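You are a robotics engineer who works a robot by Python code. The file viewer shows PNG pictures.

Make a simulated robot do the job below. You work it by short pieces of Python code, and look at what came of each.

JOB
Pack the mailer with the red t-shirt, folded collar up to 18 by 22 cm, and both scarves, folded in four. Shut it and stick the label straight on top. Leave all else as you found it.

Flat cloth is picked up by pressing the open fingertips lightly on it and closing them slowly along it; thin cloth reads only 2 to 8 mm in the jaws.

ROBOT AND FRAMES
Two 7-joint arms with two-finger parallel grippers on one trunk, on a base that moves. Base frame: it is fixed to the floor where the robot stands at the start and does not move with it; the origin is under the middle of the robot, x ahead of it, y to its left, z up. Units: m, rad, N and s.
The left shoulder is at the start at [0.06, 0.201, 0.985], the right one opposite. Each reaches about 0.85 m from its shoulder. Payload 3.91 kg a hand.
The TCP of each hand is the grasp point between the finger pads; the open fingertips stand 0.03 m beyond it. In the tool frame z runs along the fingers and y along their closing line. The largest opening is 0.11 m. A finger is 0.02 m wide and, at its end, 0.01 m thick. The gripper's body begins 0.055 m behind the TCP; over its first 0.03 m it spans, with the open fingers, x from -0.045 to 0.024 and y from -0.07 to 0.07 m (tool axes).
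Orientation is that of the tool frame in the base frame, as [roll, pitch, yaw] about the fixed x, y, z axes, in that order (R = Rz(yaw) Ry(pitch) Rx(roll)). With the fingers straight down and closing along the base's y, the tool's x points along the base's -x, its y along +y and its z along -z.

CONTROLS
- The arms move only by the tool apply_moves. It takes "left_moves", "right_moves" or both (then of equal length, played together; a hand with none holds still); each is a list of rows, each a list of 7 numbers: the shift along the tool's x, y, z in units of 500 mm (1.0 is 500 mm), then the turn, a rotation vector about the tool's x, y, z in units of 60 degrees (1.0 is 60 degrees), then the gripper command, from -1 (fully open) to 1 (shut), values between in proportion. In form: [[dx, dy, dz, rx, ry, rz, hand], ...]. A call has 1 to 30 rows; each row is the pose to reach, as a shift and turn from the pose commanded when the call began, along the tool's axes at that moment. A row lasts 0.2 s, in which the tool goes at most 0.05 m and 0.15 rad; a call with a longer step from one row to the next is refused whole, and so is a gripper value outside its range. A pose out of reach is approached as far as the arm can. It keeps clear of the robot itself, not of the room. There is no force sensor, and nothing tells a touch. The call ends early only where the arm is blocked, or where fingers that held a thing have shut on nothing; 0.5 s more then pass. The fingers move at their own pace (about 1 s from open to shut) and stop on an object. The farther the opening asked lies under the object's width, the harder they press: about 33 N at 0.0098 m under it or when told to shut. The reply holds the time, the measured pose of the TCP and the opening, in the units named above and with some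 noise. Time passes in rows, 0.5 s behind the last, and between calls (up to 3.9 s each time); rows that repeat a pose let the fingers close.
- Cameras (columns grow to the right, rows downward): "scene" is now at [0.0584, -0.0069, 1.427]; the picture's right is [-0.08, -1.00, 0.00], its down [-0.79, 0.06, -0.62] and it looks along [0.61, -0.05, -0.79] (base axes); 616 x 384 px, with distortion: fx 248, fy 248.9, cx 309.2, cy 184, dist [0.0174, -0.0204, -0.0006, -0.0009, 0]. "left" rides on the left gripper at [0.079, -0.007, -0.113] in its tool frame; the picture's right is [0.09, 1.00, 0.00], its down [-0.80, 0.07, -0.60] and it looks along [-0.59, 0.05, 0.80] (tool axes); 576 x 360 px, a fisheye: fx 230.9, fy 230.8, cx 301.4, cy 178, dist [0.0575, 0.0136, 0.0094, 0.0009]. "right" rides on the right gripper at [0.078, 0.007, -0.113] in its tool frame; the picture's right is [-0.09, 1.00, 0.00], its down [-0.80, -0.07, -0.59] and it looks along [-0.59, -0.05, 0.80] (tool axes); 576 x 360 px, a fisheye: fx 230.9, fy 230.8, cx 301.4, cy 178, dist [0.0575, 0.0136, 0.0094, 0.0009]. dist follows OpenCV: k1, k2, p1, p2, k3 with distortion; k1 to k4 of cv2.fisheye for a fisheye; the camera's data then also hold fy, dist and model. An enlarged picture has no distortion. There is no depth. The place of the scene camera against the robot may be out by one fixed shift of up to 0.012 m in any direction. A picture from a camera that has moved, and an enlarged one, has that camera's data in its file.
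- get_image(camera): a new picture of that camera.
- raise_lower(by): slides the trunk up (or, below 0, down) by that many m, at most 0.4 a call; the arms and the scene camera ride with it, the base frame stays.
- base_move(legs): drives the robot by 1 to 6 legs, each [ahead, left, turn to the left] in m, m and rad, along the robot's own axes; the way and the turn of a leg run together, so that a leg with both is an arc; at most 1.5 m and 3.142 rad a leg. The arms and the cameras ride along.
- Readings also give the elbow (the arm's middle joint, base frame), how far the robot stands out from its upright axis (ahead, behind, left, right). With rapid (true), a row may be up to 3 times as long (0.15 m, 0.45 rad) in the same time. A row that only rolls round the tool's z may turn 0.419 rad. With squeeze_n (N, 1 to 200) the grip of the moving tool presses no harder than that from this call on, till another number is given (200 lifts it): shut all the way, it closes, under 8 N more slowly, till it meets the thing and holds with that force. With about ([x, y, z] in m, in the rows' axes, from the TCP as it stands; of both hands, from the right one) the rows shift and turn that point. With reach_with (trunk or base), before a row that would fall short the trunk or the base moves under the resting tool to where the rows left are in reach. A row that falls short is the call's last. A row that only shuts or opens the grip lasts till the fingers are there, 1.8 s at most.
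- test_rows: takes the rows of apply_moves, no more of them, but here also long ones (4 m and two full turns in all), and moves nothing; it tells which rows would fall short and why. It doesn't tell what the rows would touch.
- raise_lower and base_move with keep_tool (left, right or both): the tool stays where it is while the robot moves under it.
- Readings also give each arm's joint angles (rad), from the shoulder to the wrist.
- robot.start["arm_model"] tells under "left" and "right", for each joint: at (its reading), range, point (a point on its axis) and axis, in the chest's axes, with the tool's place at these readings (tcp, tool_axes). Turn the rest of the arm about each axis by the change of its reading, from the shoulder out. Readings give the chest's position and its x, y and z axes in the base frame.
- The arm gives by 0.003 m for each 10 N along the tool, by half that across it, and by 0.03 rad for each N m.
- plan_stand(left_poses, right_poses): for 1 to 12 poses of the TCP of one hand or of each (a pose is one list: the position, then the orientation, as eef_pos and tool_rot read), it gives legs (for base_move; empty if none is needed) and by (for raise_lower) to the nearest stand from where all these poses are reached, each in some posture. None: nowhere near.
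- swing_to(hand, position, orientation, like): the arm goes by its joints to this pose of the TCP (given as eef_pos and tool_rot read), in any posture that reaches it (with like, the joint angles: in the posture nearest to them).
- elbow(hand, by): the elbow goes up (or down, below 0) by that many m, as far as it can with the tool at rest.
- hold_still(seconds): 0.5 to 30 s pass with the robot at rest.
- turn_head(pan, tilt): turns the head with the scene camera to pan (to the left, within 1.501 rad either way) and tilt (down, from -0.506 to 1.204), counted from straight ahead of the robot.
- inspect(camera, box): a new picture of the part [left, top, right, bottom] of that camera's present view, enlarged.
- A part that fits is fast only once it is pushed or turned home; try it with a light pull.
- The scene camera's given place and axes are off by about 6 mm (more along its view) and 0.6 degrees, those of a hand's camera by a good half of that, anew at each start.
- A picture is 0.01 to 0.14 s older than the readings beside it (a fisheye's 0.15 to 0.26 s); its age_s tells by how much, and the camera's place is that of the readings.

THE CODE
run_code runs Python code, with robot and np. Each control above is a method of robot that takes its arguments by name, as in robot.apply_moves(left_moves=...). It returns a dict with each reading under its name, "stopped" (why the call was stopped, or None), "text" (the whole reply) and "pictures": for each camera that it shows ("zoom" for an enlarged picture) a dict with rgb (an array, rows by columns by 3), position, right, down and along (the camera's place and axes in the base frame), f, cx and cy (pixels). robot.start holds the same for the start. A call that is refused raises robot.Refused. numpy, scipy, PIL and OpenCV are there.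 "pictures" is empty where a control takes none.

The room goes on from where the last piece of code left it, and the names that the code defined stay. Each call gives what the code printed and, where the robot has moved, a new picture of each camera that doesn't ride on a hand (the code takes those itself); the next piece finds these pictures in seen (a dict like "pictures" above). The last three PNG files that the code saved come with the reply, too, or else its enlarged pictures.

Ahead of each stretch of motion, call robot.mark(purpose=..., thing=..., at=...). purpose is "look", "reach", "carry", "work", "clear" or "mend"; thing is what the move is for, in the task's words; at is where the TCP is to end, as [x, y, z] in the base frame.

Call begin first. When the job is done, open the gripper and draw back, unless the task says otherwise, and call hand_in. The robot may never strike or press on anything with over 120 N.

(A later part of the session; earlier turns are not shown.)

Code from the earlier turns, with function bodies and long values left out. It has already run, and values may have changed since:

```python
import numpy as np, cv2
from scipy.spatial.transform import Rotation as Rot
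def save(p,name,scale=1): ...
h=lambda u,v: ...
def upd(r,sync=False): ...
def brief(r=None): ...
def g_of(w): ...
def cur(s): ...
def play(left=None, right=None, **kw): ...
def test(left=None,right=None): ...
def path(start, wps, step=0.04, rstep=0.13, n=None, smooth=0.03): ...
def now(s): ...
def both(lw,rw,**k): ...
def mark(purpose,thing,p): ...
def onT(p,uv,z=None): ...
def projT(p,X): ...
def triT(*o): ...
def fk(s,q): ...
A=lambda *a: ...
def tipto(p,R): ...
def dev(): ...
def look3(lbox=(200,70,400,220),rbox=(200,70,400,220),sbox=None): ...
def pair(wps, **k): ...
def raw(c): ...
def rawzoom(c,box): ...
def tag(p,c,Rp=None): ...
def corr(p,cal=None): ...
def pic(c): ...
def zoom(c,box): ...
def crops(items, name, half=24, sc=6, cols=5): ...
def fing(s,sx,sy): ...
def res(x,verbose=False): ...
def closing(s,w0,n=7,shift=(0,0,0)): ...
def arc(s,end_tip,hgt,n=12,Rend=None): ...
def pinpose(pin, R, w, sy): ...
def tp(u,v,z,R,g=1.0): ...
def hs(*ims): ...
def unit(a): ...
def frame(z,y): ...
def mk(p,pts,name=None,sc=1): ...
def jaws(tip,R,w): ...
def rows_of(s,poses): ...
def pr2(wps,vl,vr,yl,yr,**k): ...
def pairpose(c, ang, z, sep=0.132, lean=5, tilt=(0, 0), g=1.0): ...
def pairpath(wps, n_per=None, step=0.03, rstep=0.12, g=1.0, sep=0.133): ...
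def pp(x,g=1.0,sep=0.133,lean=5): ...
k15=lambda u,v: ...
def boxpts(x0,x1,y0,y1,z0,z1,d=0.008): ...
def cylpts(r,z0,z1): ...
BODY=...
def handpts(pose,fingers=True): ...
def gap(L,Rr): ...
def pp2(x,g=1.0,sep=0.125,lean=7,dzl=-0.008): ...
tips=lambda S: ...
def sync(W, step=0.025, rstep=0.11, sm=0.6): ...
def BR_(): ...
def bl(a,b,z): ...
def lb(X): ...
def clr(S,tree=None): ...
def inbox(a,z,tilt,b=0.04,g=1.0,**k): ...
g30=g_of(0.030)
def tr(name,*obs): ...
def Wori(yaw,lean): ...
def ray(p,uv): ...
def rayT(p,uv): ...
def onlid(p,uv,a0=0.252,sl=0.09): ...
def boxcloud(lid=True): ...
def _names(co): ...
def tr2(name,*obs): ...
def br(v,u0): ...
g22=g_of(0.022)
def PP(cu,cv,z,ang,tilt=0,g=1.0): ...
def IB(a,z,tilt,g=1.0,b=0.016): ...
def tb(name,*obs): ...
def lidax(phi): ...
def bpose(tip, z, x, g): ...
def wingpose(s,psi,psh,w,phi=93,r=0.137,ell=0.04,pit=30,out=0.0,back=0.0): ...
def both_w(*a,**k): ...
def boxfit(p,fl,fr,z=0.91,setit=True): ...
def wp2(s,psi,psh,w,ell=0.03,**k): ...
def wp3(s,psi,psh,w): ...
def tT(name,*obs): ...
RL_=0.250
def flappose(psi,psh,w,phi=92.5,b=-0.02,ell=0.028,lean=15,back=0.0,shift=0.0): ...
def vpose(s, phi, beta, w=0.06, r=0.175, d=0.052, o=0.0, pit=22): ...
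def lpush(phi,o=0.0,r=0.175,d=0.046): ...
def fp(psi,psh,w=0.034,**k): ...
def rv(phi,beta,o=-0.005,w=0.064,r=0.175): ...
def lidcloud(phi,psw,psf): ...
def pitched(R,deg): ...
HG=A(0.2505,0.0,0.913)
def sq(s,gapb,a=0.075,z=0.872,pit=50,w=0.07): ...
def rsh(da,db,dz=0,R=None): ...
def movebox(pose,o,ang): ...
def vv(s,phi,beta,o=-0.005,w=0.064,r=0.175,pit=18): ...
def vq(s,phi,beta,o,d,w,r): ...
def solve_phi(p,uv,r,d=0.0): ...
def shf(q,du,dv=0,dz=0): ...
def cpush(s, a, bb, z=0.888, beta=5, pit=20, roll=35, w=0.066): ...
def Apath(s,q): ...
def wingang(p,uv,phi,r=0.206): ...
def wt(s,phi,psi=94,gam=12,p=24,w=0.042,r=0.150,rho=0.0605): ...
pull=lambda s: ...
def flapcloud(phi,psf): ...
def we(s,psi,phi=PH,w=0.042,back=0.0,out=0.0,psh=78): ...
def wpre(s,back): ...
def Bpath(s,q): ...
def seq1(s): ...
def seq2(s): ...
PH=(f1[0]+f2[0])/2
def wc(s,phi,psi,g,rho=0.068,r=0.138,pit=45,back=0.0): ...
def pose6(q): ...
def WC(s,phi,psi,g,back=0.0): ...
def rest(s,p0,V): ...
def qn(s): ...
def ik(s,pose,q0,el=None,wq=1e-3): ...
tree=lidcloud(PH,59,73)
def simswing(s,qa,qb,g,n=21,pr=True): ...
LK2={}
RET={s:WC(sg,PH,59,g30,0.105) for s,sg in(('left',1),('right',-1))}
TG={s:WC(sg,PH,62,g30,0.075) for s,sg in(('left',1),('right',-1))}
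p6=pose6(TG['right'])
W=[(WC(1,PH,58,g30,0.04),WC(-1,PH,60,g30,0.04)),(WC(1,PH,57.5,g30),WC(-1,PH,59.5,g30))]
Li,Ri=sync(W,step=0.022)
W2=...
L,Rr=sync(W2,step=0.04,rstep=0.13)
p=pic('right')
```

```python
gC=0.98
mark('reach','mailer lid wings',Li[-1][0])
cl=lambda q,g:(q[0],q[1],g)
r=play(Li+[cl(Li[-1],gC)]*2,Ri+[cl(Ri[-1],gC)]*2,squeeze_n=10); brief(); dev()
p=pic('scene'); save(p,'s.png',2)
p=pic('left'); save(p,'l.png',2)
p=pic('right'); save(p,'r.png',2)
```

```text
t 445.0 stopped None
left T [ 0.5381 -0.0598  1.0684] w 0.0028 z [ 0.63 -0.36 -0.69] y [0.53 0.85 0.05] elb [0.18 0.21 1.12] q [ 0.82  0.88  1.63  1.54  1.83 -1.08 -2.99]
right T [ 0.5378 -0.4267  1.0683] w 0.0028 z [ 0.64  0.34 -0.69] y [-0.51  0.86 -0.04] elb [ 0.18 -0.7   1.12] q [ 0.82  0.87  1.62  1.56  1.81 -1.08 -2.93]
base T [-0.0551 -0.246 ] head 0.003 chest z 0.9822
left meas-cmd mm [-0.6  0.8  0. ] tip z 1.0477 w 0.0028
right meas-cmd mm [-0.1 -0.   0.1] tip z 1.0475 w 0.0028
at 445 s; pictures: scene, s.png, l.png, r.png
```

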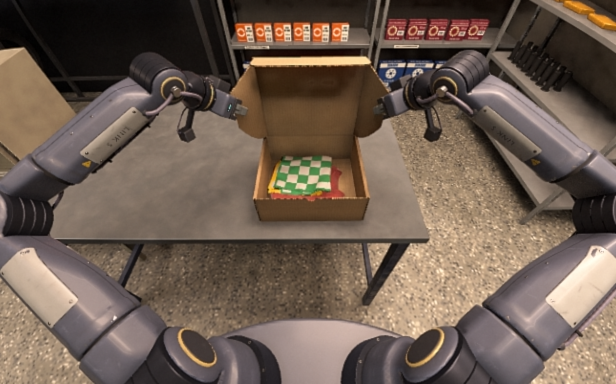

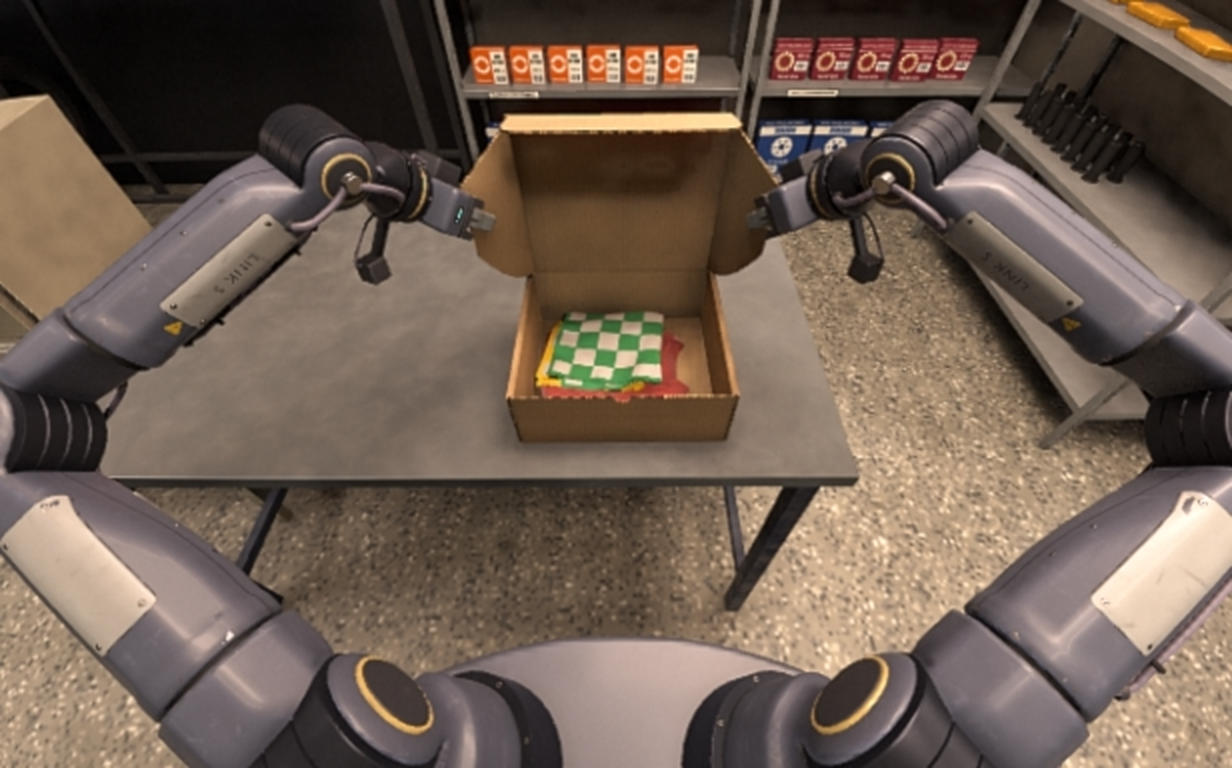

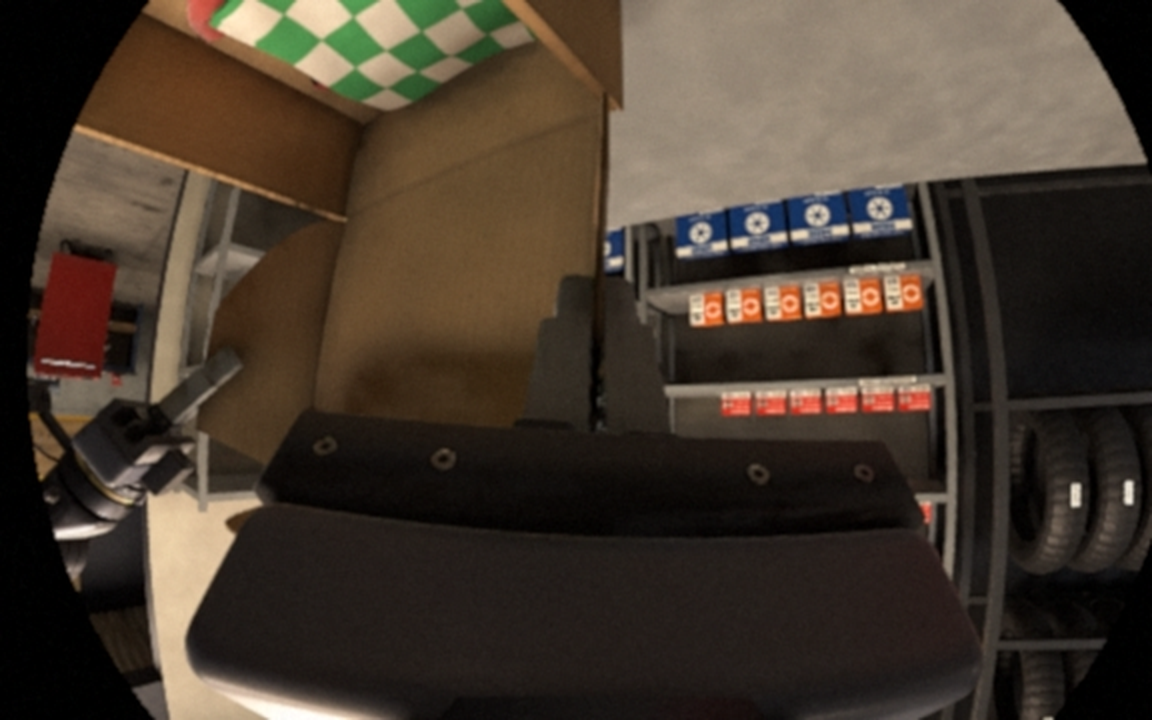

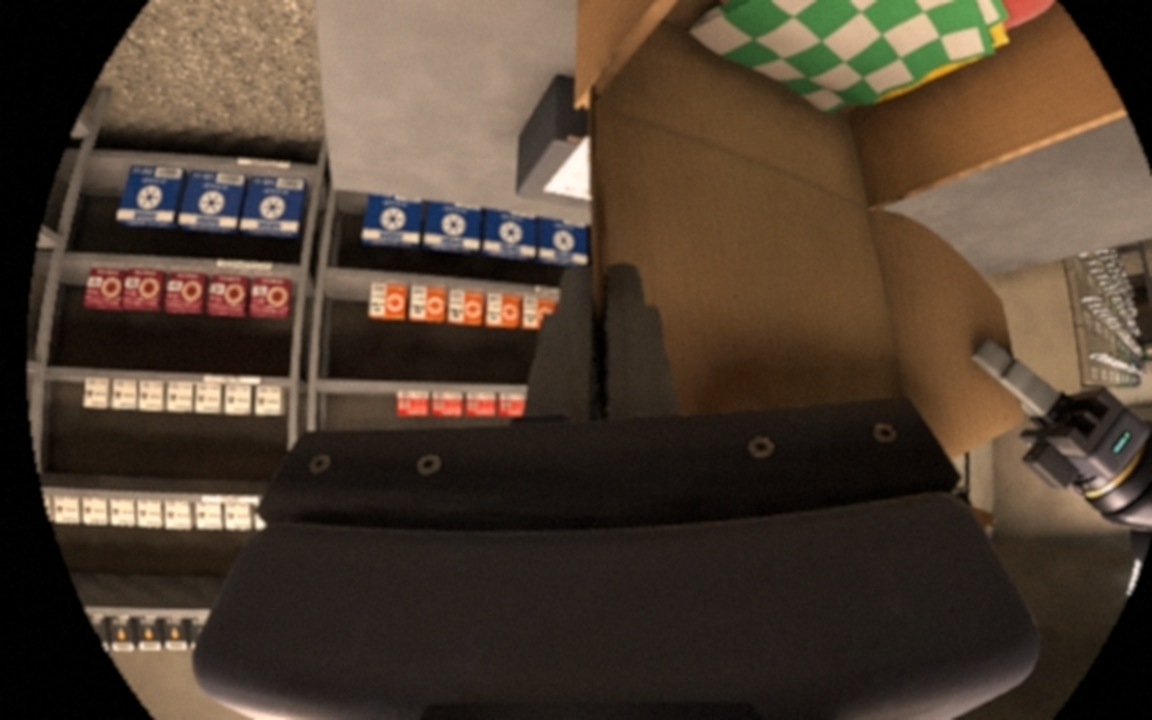

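```python
seq=[(85,66),(85,74),(84.5,82),(83,88),(80,91.5),(76,91.5),(72,91.5),(68,91.5)]
W=[(WC(1,f,ps,gC),WC(-1,f,ps,gC)) for f,ps in seq]
L,Rr=sync(W,step=0.018,rstep=0.08); print(len(L)); t=test(L,Rr)
if 'every row' in t['text']:
    mark('work','mailer lid and wings',L[-1][0])
    r=play(L,Rr); brief(); dev()
p=pic('scene'); save(p,'s.png',2)
p=pic('left'); save(p,'l.png',2)
p=pic('right'); save(p,'r.png',2)
```

```text
11
every row is in reach
t 447.6 stopped None
left T [ 0.4836 -0.1101  1.0314] w 0.0028 z [ 0.9   0.02 -0.44] y [-0.03  1.   -0.01] elb [0.17 0.16 1.19] q [ 0.62  0.66  1.31  2.07  1.03 -1.11 -1.52]
right T [ 0.4843 -0.3798  1.0311] w 0.0028 z [ 0.9  -0.01 -0.44] y [0.02 1.   0.01] elb [ 0.17 -0.65  1.19] q [ 0.64  0.65  1.31  2.08  1.03 -1.1  -1.52]
base T [-0.0551 -0.246 ] head 0.003 chest z 0.9835
left meas-cmd mm [-0.6  0.3  0.9] tip z 1.0183 w 0.0028
right meas-cmd mm [-0.5 -0.   0.6] tip z 1.018 w 0.0028
at 448 s; pictures: scene, s.png, l.png, r.png
```

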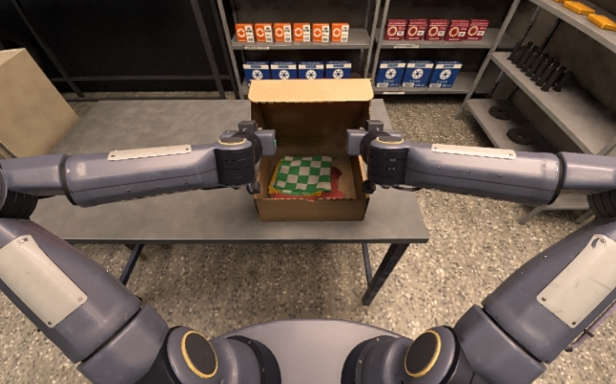

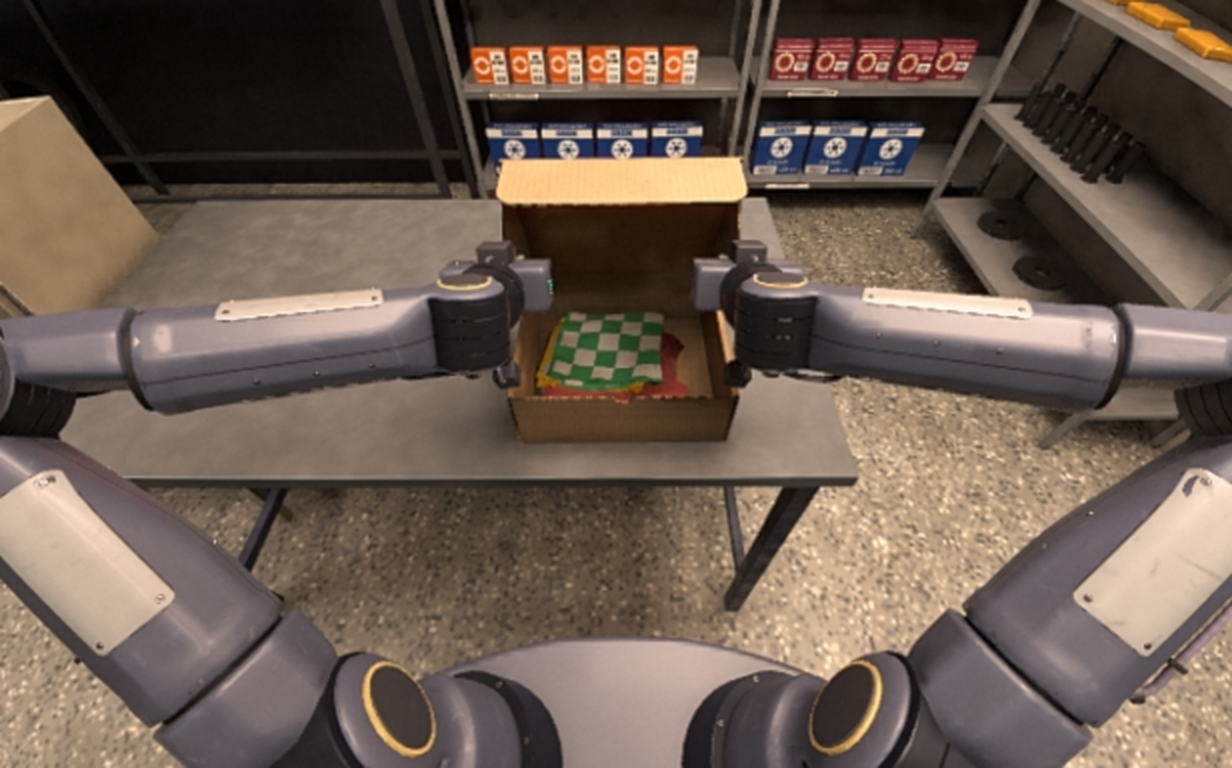

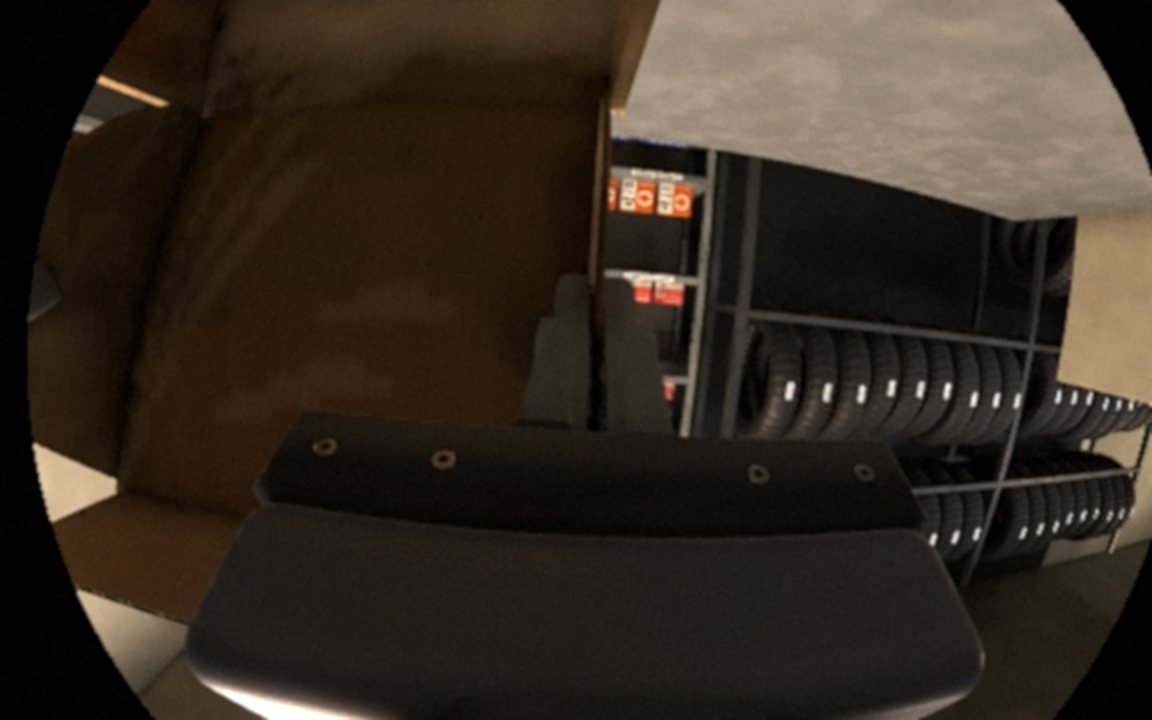

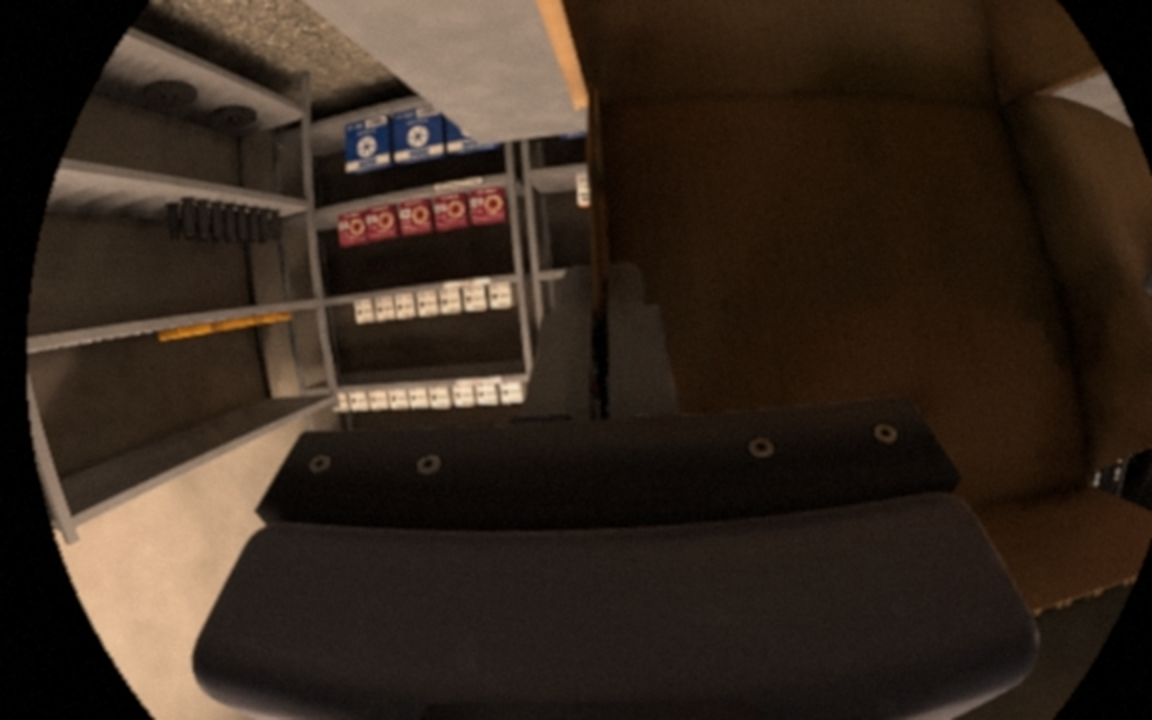

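```python
p=pic('scene'); print(solve_phi(p,h(620,158),0.25))
W=[(WC(1,f,91.5,gC),WC(-1,f,91.5,gC)) for f in(64,60,56,52,48,43)]
L,Rr=sync(W,step=0.012,rstep=0.06); print(len(L)); t=test(L,Rr)
print(clr(L,boxcloud(False)))
if 'every row' in t['text']:
    mark('work','mailer lid and wings',L[-1][0])
    r=play(L,Rr); brief(); dev()
p=pic('scene'); save(p,'s.png',2)
p=pic('left'); save(p,'l.png',2)
p=pic('right'); save(p,'r.png',2)
```

```text
(np.float64(68.7), array([0.1596, 0.0024, 1.1458]))
8
every row is in reach
[0.062 0.05  0.039 0.031 0.028 0.026 0.024 0.023]
t 449.9 stopped None
left T [ 0.4471 -0.1105  0.9598] w 0.0028 z [ 1.    0.02 -0.01] y [-0.02  1.   -0.02] elb [0.24 0.16 1.1 ] q [ 0.57  1.    0.95  2.36  0.07 -1.59 -1.09]
right T [ 0.4477 -0.3802  0.9593] w 0.0028 z [ 1.   -0.01 -0.01] y [0.01 1.   0.02] elb [ 0.24 -0.65  1.11] q [ 0.58  0.98  0.95  2.37  0.08 -1.58 -1.07]
base T [-0.0551 -0.246 ] head 0.003 chest z 0.9825
left meas-cmd mm [-0.8 -0.1  0.5] tip z 0.9595 w 0.0028
right meas-cmd mm [-0.8 -0.3  0. ] tip z 0.9589 w 0.0028
at 450 s; pictures: scene, s.png, l.png, r.png
```

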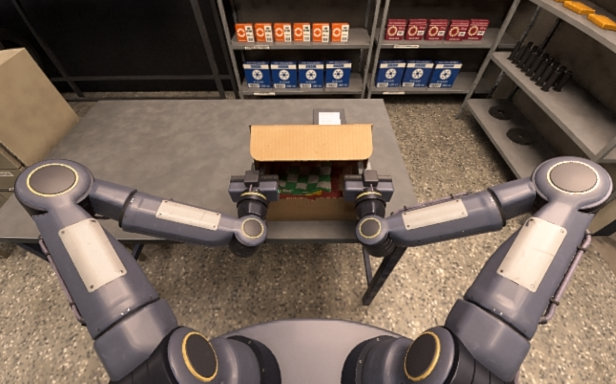

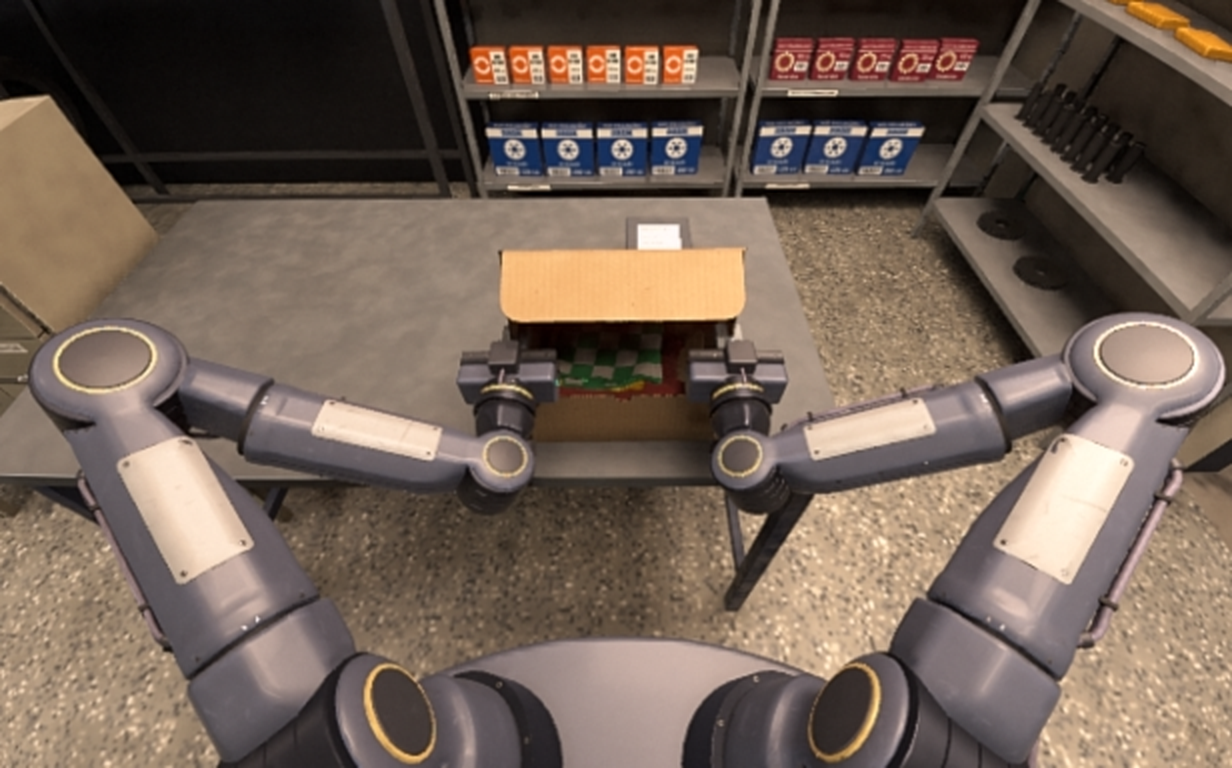

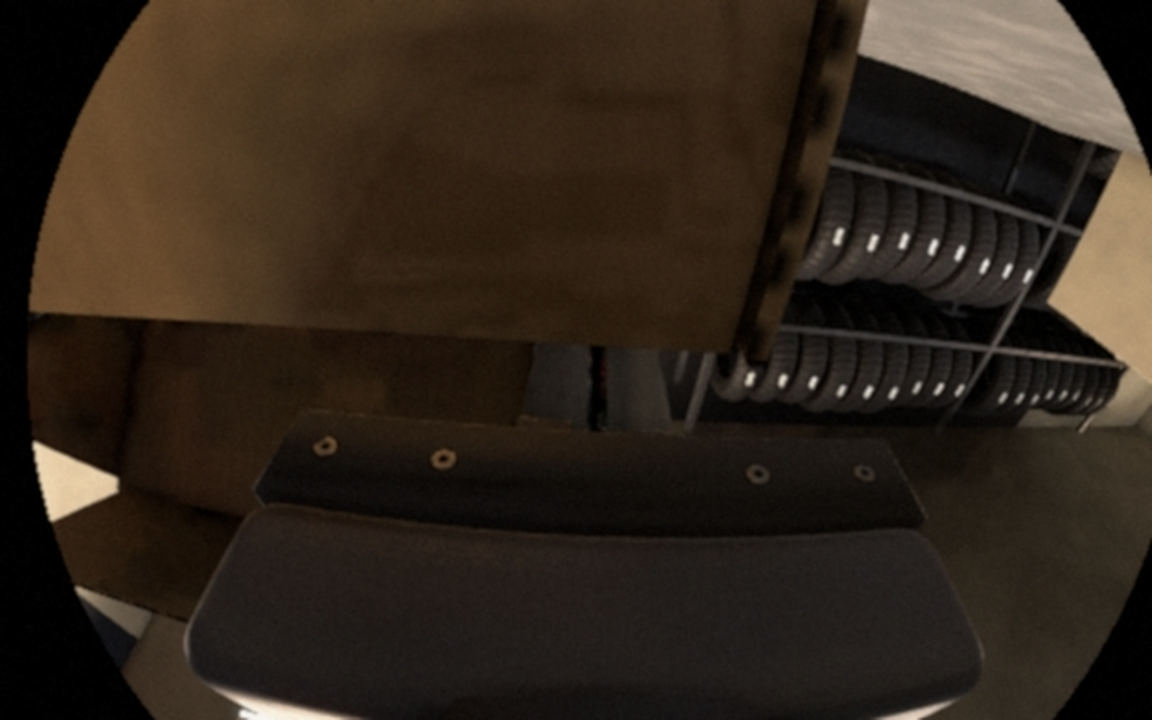

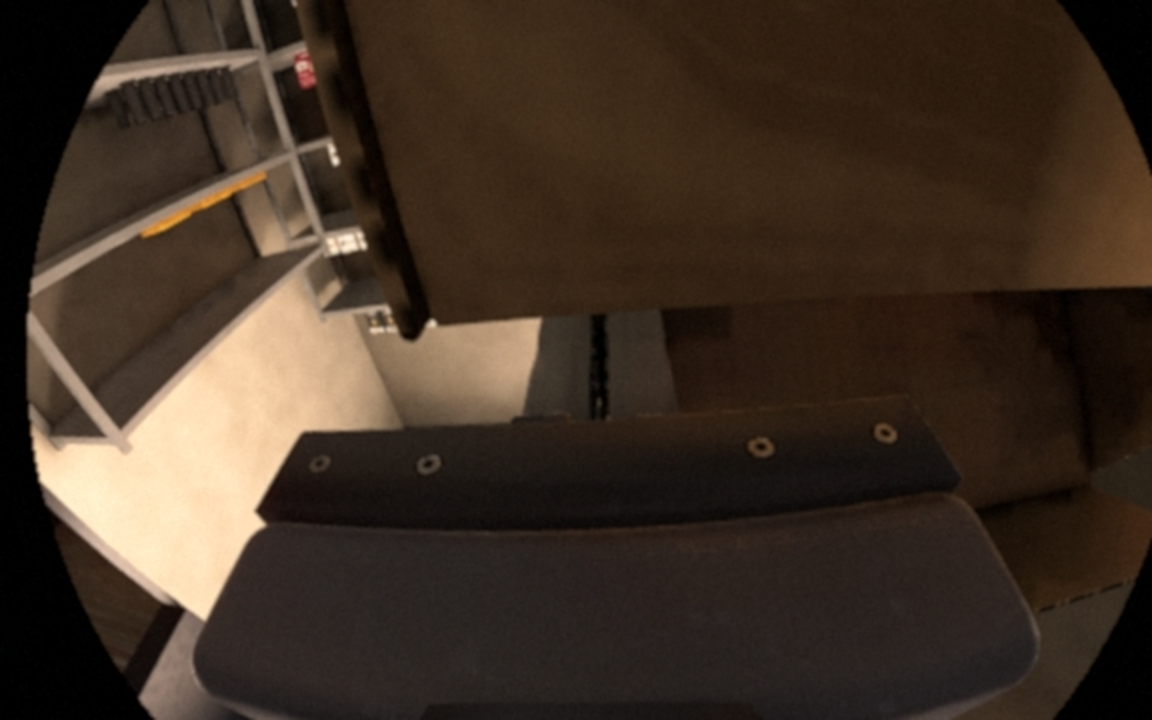

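```python
p=pic('scene'); print(solve_phi(p,h(620,250),0.25), solve_phi(p,h(620,321),0.25+0.078*np.cos(np.radians(73)),0.078*np.sin(np.radians(73))))
def VB(phi,psi,r1=0.175,ell=0.048,b=-0.05,lift=0.0,side=0.0,w=None,th=None):
    rh,nh=lidax(phi); a_=np.radians(psi); t_=0.0015
    F1=HG+r1*rh-t_*nh+A(0,b,0)
    F2=HG+(RL_+ell*np.cos(a_)+t_*np.sin(a_))*rh+(ell*np.sin(a_)-t_*np.cos(a_))*nh+A(0,b,0)
    y=unit(F2-F1); w_=min(np.linalg.norm(F2-F1),0.11) if w is None else w
    if th is not None: y=rh*np.cos(np.radians(th))+nh*np.sin(np.radians(th))
    z=nh*(y@rh)-rh*(y@nh); s_=np.radians(side); oh=A(0,1,0)
    z2=z*np.cos(s_)-oh*np.sin(s_); x2=oh*np.cos(s_)+z*np.sin(s_)
    return bpose(F1+y*w_/2-lift*z,z2,x2,g_of(w_))
for a in((43,73),(30,90),(22,106),(18,110),(13.5,106)):
    q=VB(*a); print(a,lb(q[0]).round(3),q[1][:,2].round(2),round((1-q[2])/2*0.11,4))
def hp(tip,yaw,pit,g):
    # box axes; camera under the hand; yaw of the fingers about z, pitch down
    y_=np.radians(yaw); p_=np.radians(pit); f=A(np.cos(y_),np.sin(y_),0)
    return bpose(A(*tip),f*np.cos(p_)+A(0,0,-np.sin(p_)),-f*np.sin(p_)+A(0,0,-np.cos(p_)),g)
print(lb(tips([now('left')])[0]))
tree43=lidcloud(43,90,73)
gO=g_of(0.036)
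wl=[hp((0.075,0.137,0.958),-4,1,gO),hp((0.04,0.142,0.958),-14,1,gO),hp((0.012,0.185,0.975),-28,10,gO),hp((0.015,0.205,1.03),-42,32,g_of(0.05)),hp((0.035,0.17,1.10),-58,58,g_of(0.08)),hp((0.06,0.07,1.135),-75,80,-1),VB(43,73,lift=0.075,b=-0.03),VB(43,73,lift=0.03),VB(43,73)]
st=cl(now('left'),gO)
L=[st]+path(st,wl,step=0.04,rstep=0.125,smooth=0.015)
print(len(L)); print(clr(L,tree43)); print(gap(L,[now('right')]*len(L)))
t=test(L,None)
q=qn('left')
for x in L[::2]+[L[-1]]:
    q,e,er=ik('left',x,q,wq=1e-2); J=fk('left',q)[2]; print(q.round(2),round(e,4),'elb',np.round(J[3],2),'wr',np.round(J[5],2))
```

```text
(np.float64(44.0), array([0.0707, 0.0029, 1.0867])) (np.float64(43.5), array([0.0011, 0.0032, 1.0465]))
(43, 73) [ 0.082 -0.05   1.076] [-0.27 -0.   -0.96] 0.1019
(30, 90) [ 0.053 -0.05   1.029] [ 0.05  0.   -1.  ] 0.0911
(22, 106) [ 0.043 -0.05   0.998] [ 0.26  0.   -0.96] 0.0794
(18, 110) [ 0.038 -0.05   0.984] [ 0.34  0.   -0.94] 0.0763
(13.5, 106) [ 0.032 -0.05   0.967] [ 0.4   0.   -0.92] 0.0794
[0.1018 0.1352 0.9588]
23
[0.016 0.015 0.014 0.013 0.031 0.045 0.049 0.042 0.04  0.033 0.03  0.035 0.043 0.046 0.038 0.043 0.058 0.066 0.066 0.06  0.052 0.029 0.002]
[0.124 0.14  0.156 0.184 0.213 0.225 0.229 0.234 0.24  0.235 0.229 0.225 0.223 0.215 0.197 0.183 0.172 0.161 0.148 0.137 0.128 0.093 0.055]
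left hand would fall short: row 20, 21, 22, 23 (row 20: joint 6 at its end (1 is at the shoulder); short by 0.029 m and 0.105 rad; the last pose is in reach with the trunk moved by 0.1 m; with reach_with the robot looks for a place from which the rows are in reach)
[ 0.57  1.    0.96  2.36  0.08 -1.58 -1.09] 0.0 elb [0.24 0.16 1.1 ] wr [ 0.24 -0.11  0.96]
[ 0.85  0.84  0.96  2.56 -0.18 -1.3  -0.99] 0.0 elb [0.17 0.21 1.13] wr [ 0.19 -0.05  0.96]
[ 1.49  0.66  1.39  2.54 -0.37 -0.6  -0.8 ] 0.0 elb [0.02 0.24 1.16] wr [0.18 0.03 1.  ]
[ 1.8   0.63  1.81  2.37 -0.31 -0.   -0.74] 0.0 elb [-0.04  0.23  1.17] wr [0.2  0.07 1.07]
[ 1.84  0.55  1.96  2.13 -0.26  0.47 -0.71] 0.0 elb [-0.04  0.21  1.2 ] wr [0.24 0.09 1.15]
[ 1.66  0.38  1.9   1.88 -0.22  0.81 -0.7 ] 0.0 elb [-0.01  0.18  1.23] wr [0.28 0.07 1.22]
[ 2.02 -0.12  2.    1.6   0.3   1.16 -1.12] 0.0 elb [0.02 0.04 1.31] wr [0.33 0.04 1.28]
[ 2.11 -0.35  2.09  1.35  0.33  1.42 -1.15] 0.0 elb [ 0.06 -0.03  1.31] wr [ 0.38 -0.03  1.33]
[ 2.19 -0.58  2.17  1.05  0.33  1.67 -1.16] 0.0 elb [ 0.11 -0.09  1.3 ] wr [ 0.42 -0.11  1.36]
[ 2.25 -0.94  1.83  0.67  0.73  2.01 -1.3 ] 0.0017 elb [ 0.18 -0.17  1.24] wr [ 0.46 -0.19  1.36]
[ 2.25 -1.08  1.75  0.53  0.87  2.01 -1.34] 0.0125 elb [ 0.19 -0.21  1.21] wr [ 0.47 -0.26  1.34]
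[ 2.25 -1.15  1.88  0.61  0.81  2.01 -1.31] 0.0041 elb [ 0.2  -0.22  1.19] wr [ 0.49 -0.29  1.28]
[ 2.25 -1.15  1.88  0.61  0.81  2.01 -1.31] 0.0042 elb [ 0.2  -0.22  1.19] wr [ 0.49 -0.29  1.28]
at 450 s; pictures: scene
```

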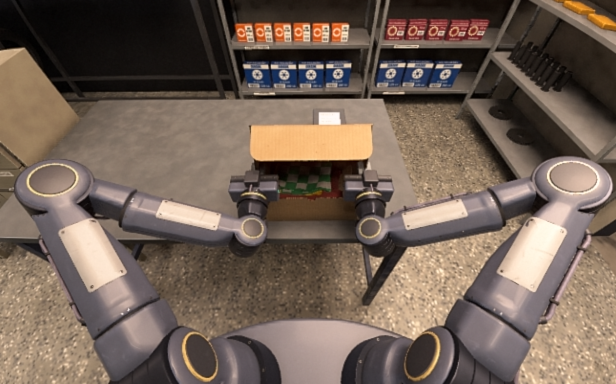

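```python
def VB(phi,psi,r1=0.175,ell=0.048,b=0.02,lift=0.0,side=32,w=None,th=None):
    # contacts are the lower (camera side) tip corners of the two pads
    rh,nh=lidax(phi); a_=np.radians(psi); t_=0.0015
    F1=HG+r1*rh-t_*nh+A(0,b,0)
    F2=HG+(RL_+ell*np.cos(a_)+t_*np.sin(a_))*rh+(ell*np.sin(a_)-t_*np.cos(a_))*nh+A(0,b,0)
    y=unit(F2-F1); w_=min(np.linalg.norm(F2-F1),0.11) if w is None else w
    if th is not None: y=rh*np.cos(np.radians(th))+nh*np.sin(np.radians(th))
    z=nh*(y@rh)-rh*(y@nh); s_=np.radians(side); oh=A(0,1,0)
    z2=z*np.cos(s_)-oh*np.sin(s_); x2=oh*np.cos(s_)+z*np.sin(s_)
    return bpose(F1+y*w_/2-lift*z-0.009*x2,z2,x2,g_of(w_))
def track(s,S,q=None,pr=2):
    q=qn(s) if q is None else q; Q=[]
    for i,x in enumerate(S):
        q,e,er=ik(s,x,q,wq=1e-2); J=fk(s,q)[2]; Q.append(q)
        if pr and (i%pr==0 or i==len(S)-1): print(i,q.round(2),round(e,4),'elb',np.round(J[3],2),'wr',np.round(J[5],2))
    return np.array(Q)
tree43=lidcloud(43.7,90,73)
wl=[hp((0.075,0.137,0.958),-3,1,gO),hp((0.04,0.142,0.958),-8,1,gO),hp((0.028,0.185,0.965),-12,3,gO),hp((0.06,0.225,0.985),-25,10,g_of(0.04)),hp((0.085,0.22,1.04),-52,24,g_of(0.06)),hp((0.09,0.17,1.105),-78,40,g_of(0.09)),VB(43.7,73,lift=0.07,b=0.09,side=40,w=0.11),VB(43.7,73,lift=0.03,b=0.03,w=0.11),VB(43.7,73,w=0.108)]
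L=[st]+path(st,wl,step=0.04,rstep=0.125,smooth=0.015)
print(len(L)); print(clr(L,tree43)); print(gap(L,[now('right')]*len(L)))
t=test(L,None); Q=track('left',L)
for a in((43,73),(30,90),(22,106),(18,110),(13.5,106)):
    x=VB(*a); print(a,clr([x],lidcloud(a[0],90,a[1])),lidcloud(a[0],90,a[1]).query(BODY@x[1].T+x[0])[0].min().round(3))
```

```text
21
[0.016 0.016 0.013 0.026 0.041 0.058 0.058 0.056 0.055 0.056 0.051 0.04  0.033 0.034 0.036 0.034 0.043 0.053 0.045 0.03  0.001]
[0.124 0.138 0.163 0.202 0.23  0.258 0.261 0.26  0.26  0.262 0.258 0.25  0.245 0.242 0.239 0.224 0.211 0.2   0.169 0.132 0.097]
every row is in reach
0 [ 0.57  1.    0.96  2.36  0.08 -1.58 -1.09] 0.0 elb [0.24 0.16 1.1 ] wr [ 0.24 -0.11  0.96]
2 [ 0.84  0.82  0.97  2.59 -0.11 -1.38 -1.  ] 0.0 elb [0.17 0.21 1.14] wr [ 0.18 -0.05  0.97]
4 [ 1.4   0.56  1.26  2.48 -0.43 -0.7  -0.65] 0.0 elb [0.03 0.22 1.19] wr [0.2  0.04 1.  ]
6 [ 1.61  0.75  1.59  2.23 -0.59 -0.06 -0.59] 0.0 elb [-0.01  0.26  1.14] wr [0.25 0.1  1.05]
8 [ 1.52  0.86  1.72  1.99 -0.55  0.43 -0.69] 0.0 elb [0.02 0.27 1.1 ] wr [0.29 0.13 1.1 ]
10 [ 1.35  0.87  1.73  1.74 -0.49  0.81 -0.78] 0.0 elb [0.06 0.27 1.1 ] wr [0.34 0.14 1.15]
12 [ 1.12  0.82  1.68  1.51 -0.46  1.12 -0.83] 0.0 elb [0.11 0.25 1.12] wr [0.39 0.12 1.21]
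14 [ 0.84  0.81  1.59  1.25 -0.48  1.43 -0.87] 0.0 elb [0.17 0.21 1.14] wr [0.43 0.1  1.26]
16 [ 0.49  0.86  1.44  0.98 -0.5   1.7  -0.79] 0.0 elb [0.23 0.15 1.15] wr [0.49 0.03 1.28]
18 [ 0.23  0.94  1.34  0.81 -0.56  1.85 -0.73] 0.0 elb [0.27 0.08 1.15] wr [ 0.52 -0.05  1.29]
20 [ 0.21  0.98  1.3   1.   -0.6   1.71 -0.66] 0.0 elb [0.28 0.08 1.14] wr [ 0.51 -0.11  1.25]
(43, 73) [0.001] 0.031
(30, 90) [0.001] 0.025
(22, 106) [0.001] 0.02
(18, 110) [0.001] 0.019
(13.5, 106) [0.001] 0.02
at 450 s; pictures: scene
```

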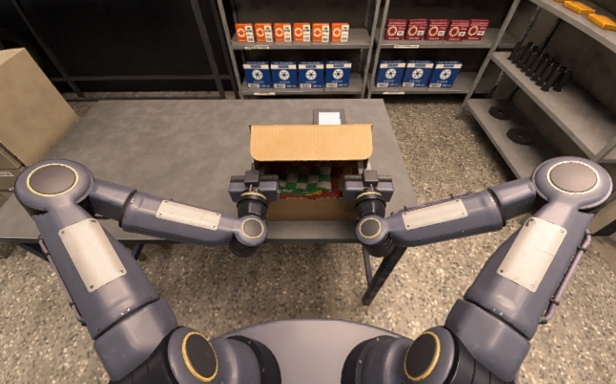

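```python
Lf=L[:-1]+[VB(43.7,73,lift=0.012,w=0.11),VB(43.7,73,lift=0.001,w=0.11)]
mark('reach','mailer lid front corner',Lf[-1][0])
r=play(Lf,None); brief(); dev()
p=pic('scene'); save(p,'s.png',2)
p=pic('left'); save(p,'l.png',2)
```

```text
t 455.5 stopped None
left T [ 0.4564 -0.2172  1.0813] w 0.1086 z [-0.23 -0.53 -0.82] y [ 0.96  0.   -0.27] elb [0.28 0.08 1.13] q [ 0.23  1.02  1.41  1.02 -0.69  1.73 -0.61]
right T [ 0.4474 -0.3801  0.959 ] w 0.0028 z [ 1.   -0.01 -0.02] y [0.01 1.   0.02] elb [ 0.24 -0.66  1.11] q [ 0.58  0.98  0.95  2.37  0.08 -1.58 -1.07]
base T [-0.0551 -0.246 ] head 0.003 chest z 0.9831
left meas-cmd mm [-0.9 -0.3  0.9] tip z 1.0568 w 0.1086
right meas-cmd mm [-1.1 -0.2 -0.3] tip z 0.9585 w 0.0028
at 456 s; pictures: scene, s.png, l.png
```

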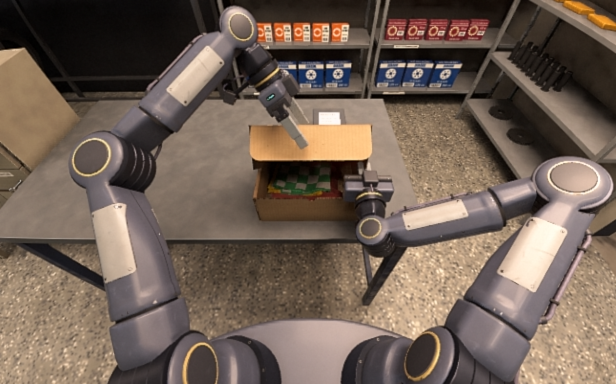

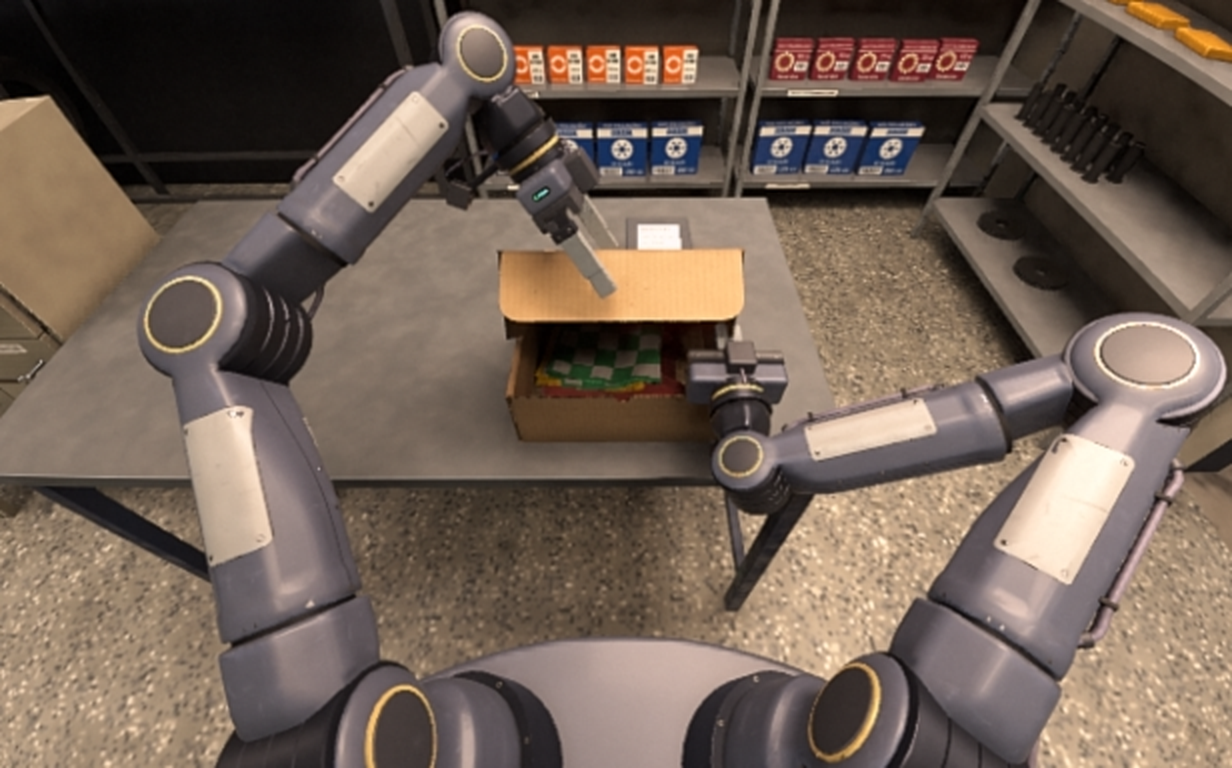

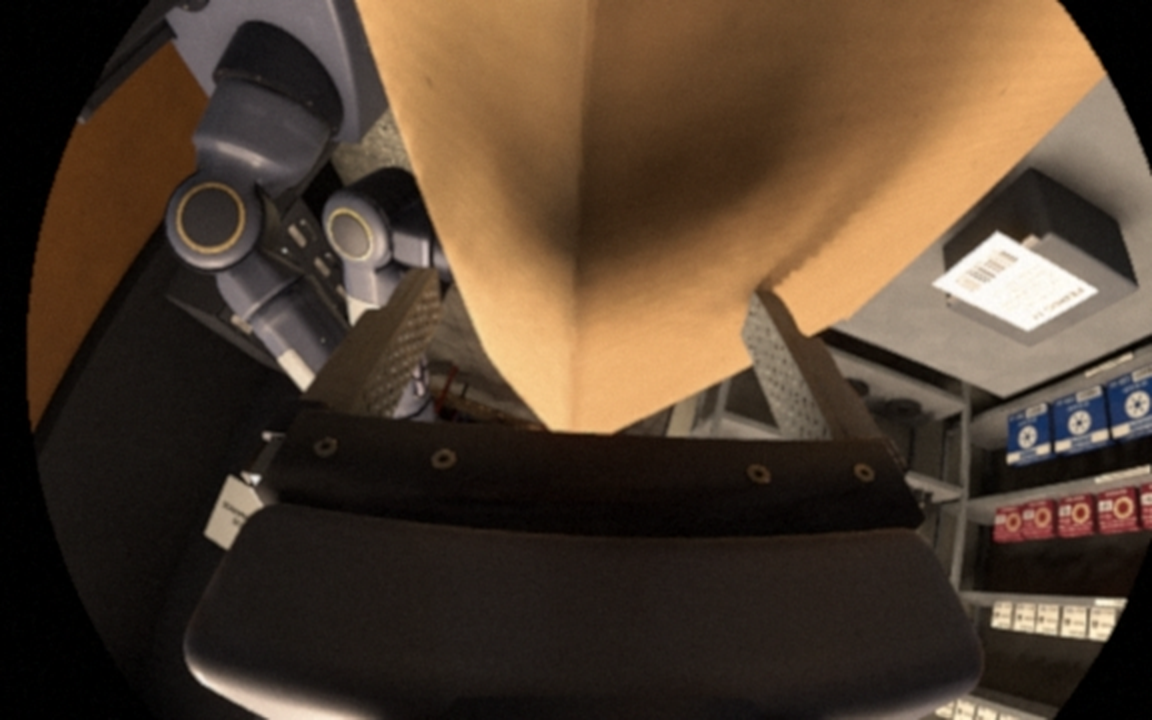

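```python
z1=zoom('scene',[235,140,305,210]); save(z1,'z1.png')
z2=zoom('left',[450,70,576,190]); save(z2,'z2.png')
z3=zoom('scene',[335,140,405,210]); save(z3,'z3.png')
PL_lab=pic('left'); ZL_lab=z2
```

```text
at 456 s; pictures: z1.png, z2.png, z3.png
```

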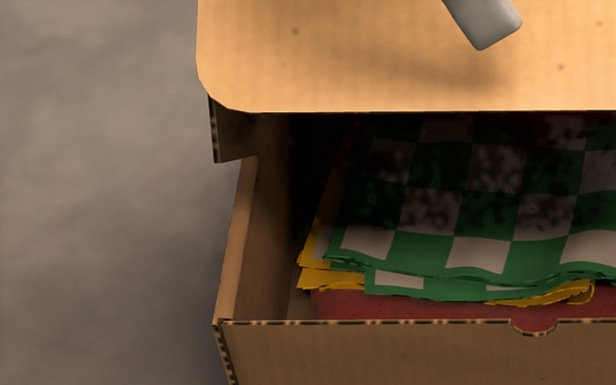

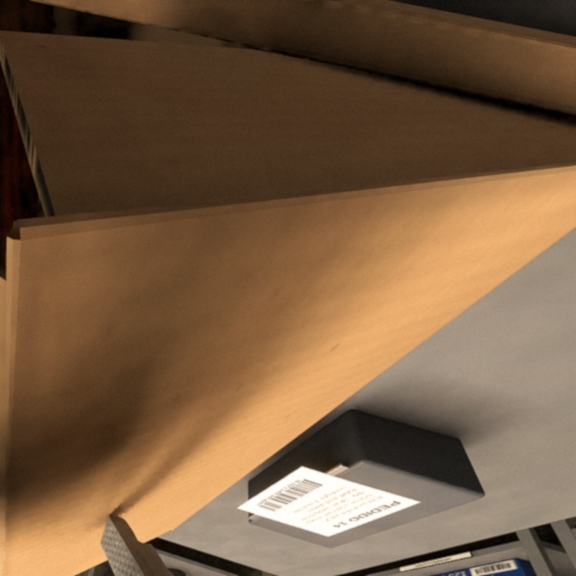

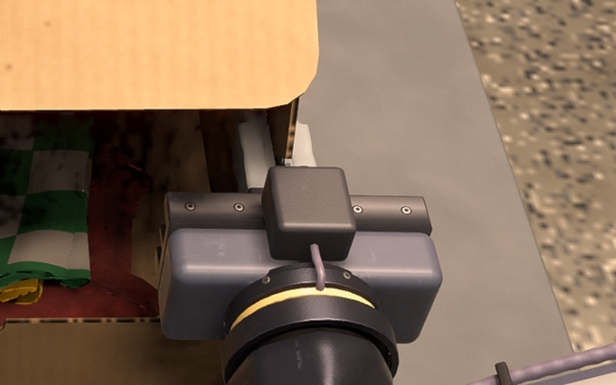

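```python
def RS(tip,al,g,yaw=90,box=True):
    y_=np.radians(yaw); p_=np.radians(al); f=A(np.cos(y_),np.sin(y_),0)
    z=f*np.cos(p_)+A(0,0,-np.sin(p_)); x=A(-np.sin(y_),np.cos(y_),0)
    if box: return bpose(A(*tip),z,x,g)
    Rb=np.c_[x,np.cross(z,x),z]; return (tipto(A(*tip),Rb),Rb,g)
def rolled(q,deg):
    R=q[1]@Rot.from_rotvec([0,0,np.radians(deg)]).as_matrix(); return (q[0],R,q[2])
DU=0.095
gB=g_of(0.016)
BS=RS((0.264,-0.10,0.868),15,gB,92)
WAIT=shf(BS,-DU,-0.09,0.004)
sr=cl(now('right'),gO)
w3=hp((0.06,-0.235,0.975),25,10,g30); 
print('roll sign',rolled(hp((0,0,1),90,0,0),90)[1][:,0].round(2),rolled(hp((0,0,1),90,0,0),-90)[1][:,0].round(2))
sgn=1 if rolled(hp((0,0,1),90,0,0),90)[1][0,0]<0 else -1
wr=[hp((0.075,-0.137,0.958),3,1,gO),hp((0.04,-0.142,0.958),8,1,gO),hp((0.028,-0.185,0.962),12,3,gO),rolled(hp((0.06,-0.235,0.96),28,8,g30),sgn*15),rolled(hp((0.12,-0.235,0.92),60,13,g22),sgn*52),WAIT]
Rr=[sr]+path(sr,wr,step=0.04,rstep=0.125,smooth=0.015)
print(len(Rr)); print(clr(Rr,tree43)); print([round(float(handpts(x)[:,2].min()),3) for x in Rr]); print(gap([now('left')]*len(Rr),Rr))
t=test(None,Rr); Q=track('right',Rr)
print('after base'); 
lab=RS((0.702,-0.305,0.876),12,g30,90,False)
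track('right',[shf(BS,-DU,0,0),shf(lab,-DU,0,0)],Q[-1],1)
print('left')
seqV=[(43.7,73)]*1+[(37,78),(30,90),(22,106),(18,110),(13.5,106)]
track('left',[shf(now('left'),-DU*k_/3,0,0) for k_ in(1,2,3)]+[shf(VB(*a),-DU,0,0) for a in seqV],None,1)
print(clr([BS],tree43))
```

```text
roll sign [-1. -0. -0.] [ 1.  0. -0.]
19
[0.016 0.016 0.015 0.031 0.045 0.063 0.076 0.076 0.075 0.074 0.075 0.075 0.075 0.068 0.061 0.055 0.048 0.042 0.036]
[0.86, 0.86, 0.863, 0.869, 0.871, 0.873, 0.874, 0.873, 0.872, 0.871, 0.87, 0.869, 0.867, 0.863, 0.855, 0.848, 0.841, 0.833, 0.826]
[0.098 0.117 0.147 0.176 0.195 0.216 0.236 0.242 0.244 0.245 0.248 0.251 0.253 0.25  0.248 0.246 0.245 0.245 0.245]
every row is in reach
0 [ 0.57  0.99  0.95  2.36  0.08 -1.57 -1.08] 0.0 elb [ 0.24 -0.65  1.11] wr [ 0.24 -0.38  0.96]
2 [ 0.86  0.8   0.96  2.6  -0.13 -1.36 -0.97] 0.0 elb [ 0.16 -0.7   1.14] wr [ 0.18 -0.44  0.97]
4 [ 1.36  0.63  1.16  2.5  -0.48 -0.78 -0.59] 0.0 elb [ 0.05 -0.72  1.17] wr [ 0.2  -0.53  0.98]
6 [ 1.61  0.92  1.45  2.28 -0.71 -0.19 -0.39] 0.0 elb [-0.   -0.77  1.08] wr [ 0.24 -0.59  0.99]
8 [ 1.55  1.11  1.53  2.09 -0.65  0.2  -0.38] 0.0 elb [ 0.01 -0.78  1.02] wr [ 0.28 -0.62  0.99]
10 [ 1.44  1.23  1.54  1.87 -0.54  0.51 -0.38] 0.0 elb [ 0.05 -0.78  0.98] wr [ 0.33 -0.65  0.99]
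12 [ 1.32  1.3   1.52  1.64 -0.44  0.78 -0.36] 0.0 elb [ 0.09 -0.77  0.96] wr [ 0.38 -0.68  0.97]
14 [ 1.16  1.3   1.44  1.43 -0.38  1.   -0.26] 0.0 elb [ 0.14 -0.76  0.97] wr [ 0.44 -0.68  0.97]
16 [ 0.98  1.33  1.36  1.18 -0.34  1.24 -0.16] 0.0 elb [ 0.19 -0.73  0.97] wr [ 0.5  -0.67  0.95]
18 [ 0.78  1.4   1.3   0.86 -0.3   1.51 -0.06] 0.0 elb [ 0.24 -0.69  0.96] wr [ 0.55 -0.66  0.93]
after base
0 [ 0.72  1.43  1.28  1.03 -0.32  1.28  0.  ] 0.0 elb [ 0.26 -0.67  0.95] wr [ 0.55 -0.57  0.93]
1 [ 0.5   1.52  1.3   0.7  -0.3   1.34 -0.02] 0.0 elb [ 0.3  -0.6   0.95] wr [ 0.61 -0.53  0.92]
left
0 [ 0.3   0.98  1.45  1.17 -0.65  1.68 -0.54] 0.0 elb [0.27 0.1  1.13] wr [ 0.47 -0.11  1.25]
1 [ 0.37  0.94  1.49  1.31 -0.62  1.62 -0.48] 0.0 elb [0.26 0.12 1.14] wr [ 0.44 -0.11  1.25]
2 [ 0.44  0.9   1.54  1.44 -0.58  1.56 -0.43] 0.0 elb [0.24 0.13 1.14] wr [ 0.41 -0.11  1.25]
3 [ 0.43  0.91  1.53  1.43 -0.59  1.56 -0.43] 0.0 elb [0.25 0.13 1.14] wr [ 0.41 -0.11  1.25]
4 [ 0.53  0.88  1.58  1.63 -0.67  1.41 -0.44] 0.0 elb [0.23 0.15 1.14] wr [ 0.37 -0.11  1.23]
5 [ 0.63  0.84  1.63  1.84 -0.81  1.23 -0.42] 0.0 elb [0.21 0.17 1.14] wr [ 0.32 -0.11  1.2 ]
6 [ 0.73  0.8   1.65  2.06 -1.01  1.02 -0.36] 0.0 elb [0.18 0.19 1.15] wr [ 0.28 -0.11  1.17]
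7 [ 0.76  0.78  1.64  2.15 -1.12  0.92 -0.31] 0.0 elb [0.18 0.19 1.15] wr [ 0.26 -0.11  1.15]
8 [ 0.77  0.76  1.61  2.23 -1.24  0.84 -0.23] 0.0 elb [0.17 0.19 1.16] wr [ 0.24 -0.11  1.13]
[0.002]
at 456 s; pictures: scene
```

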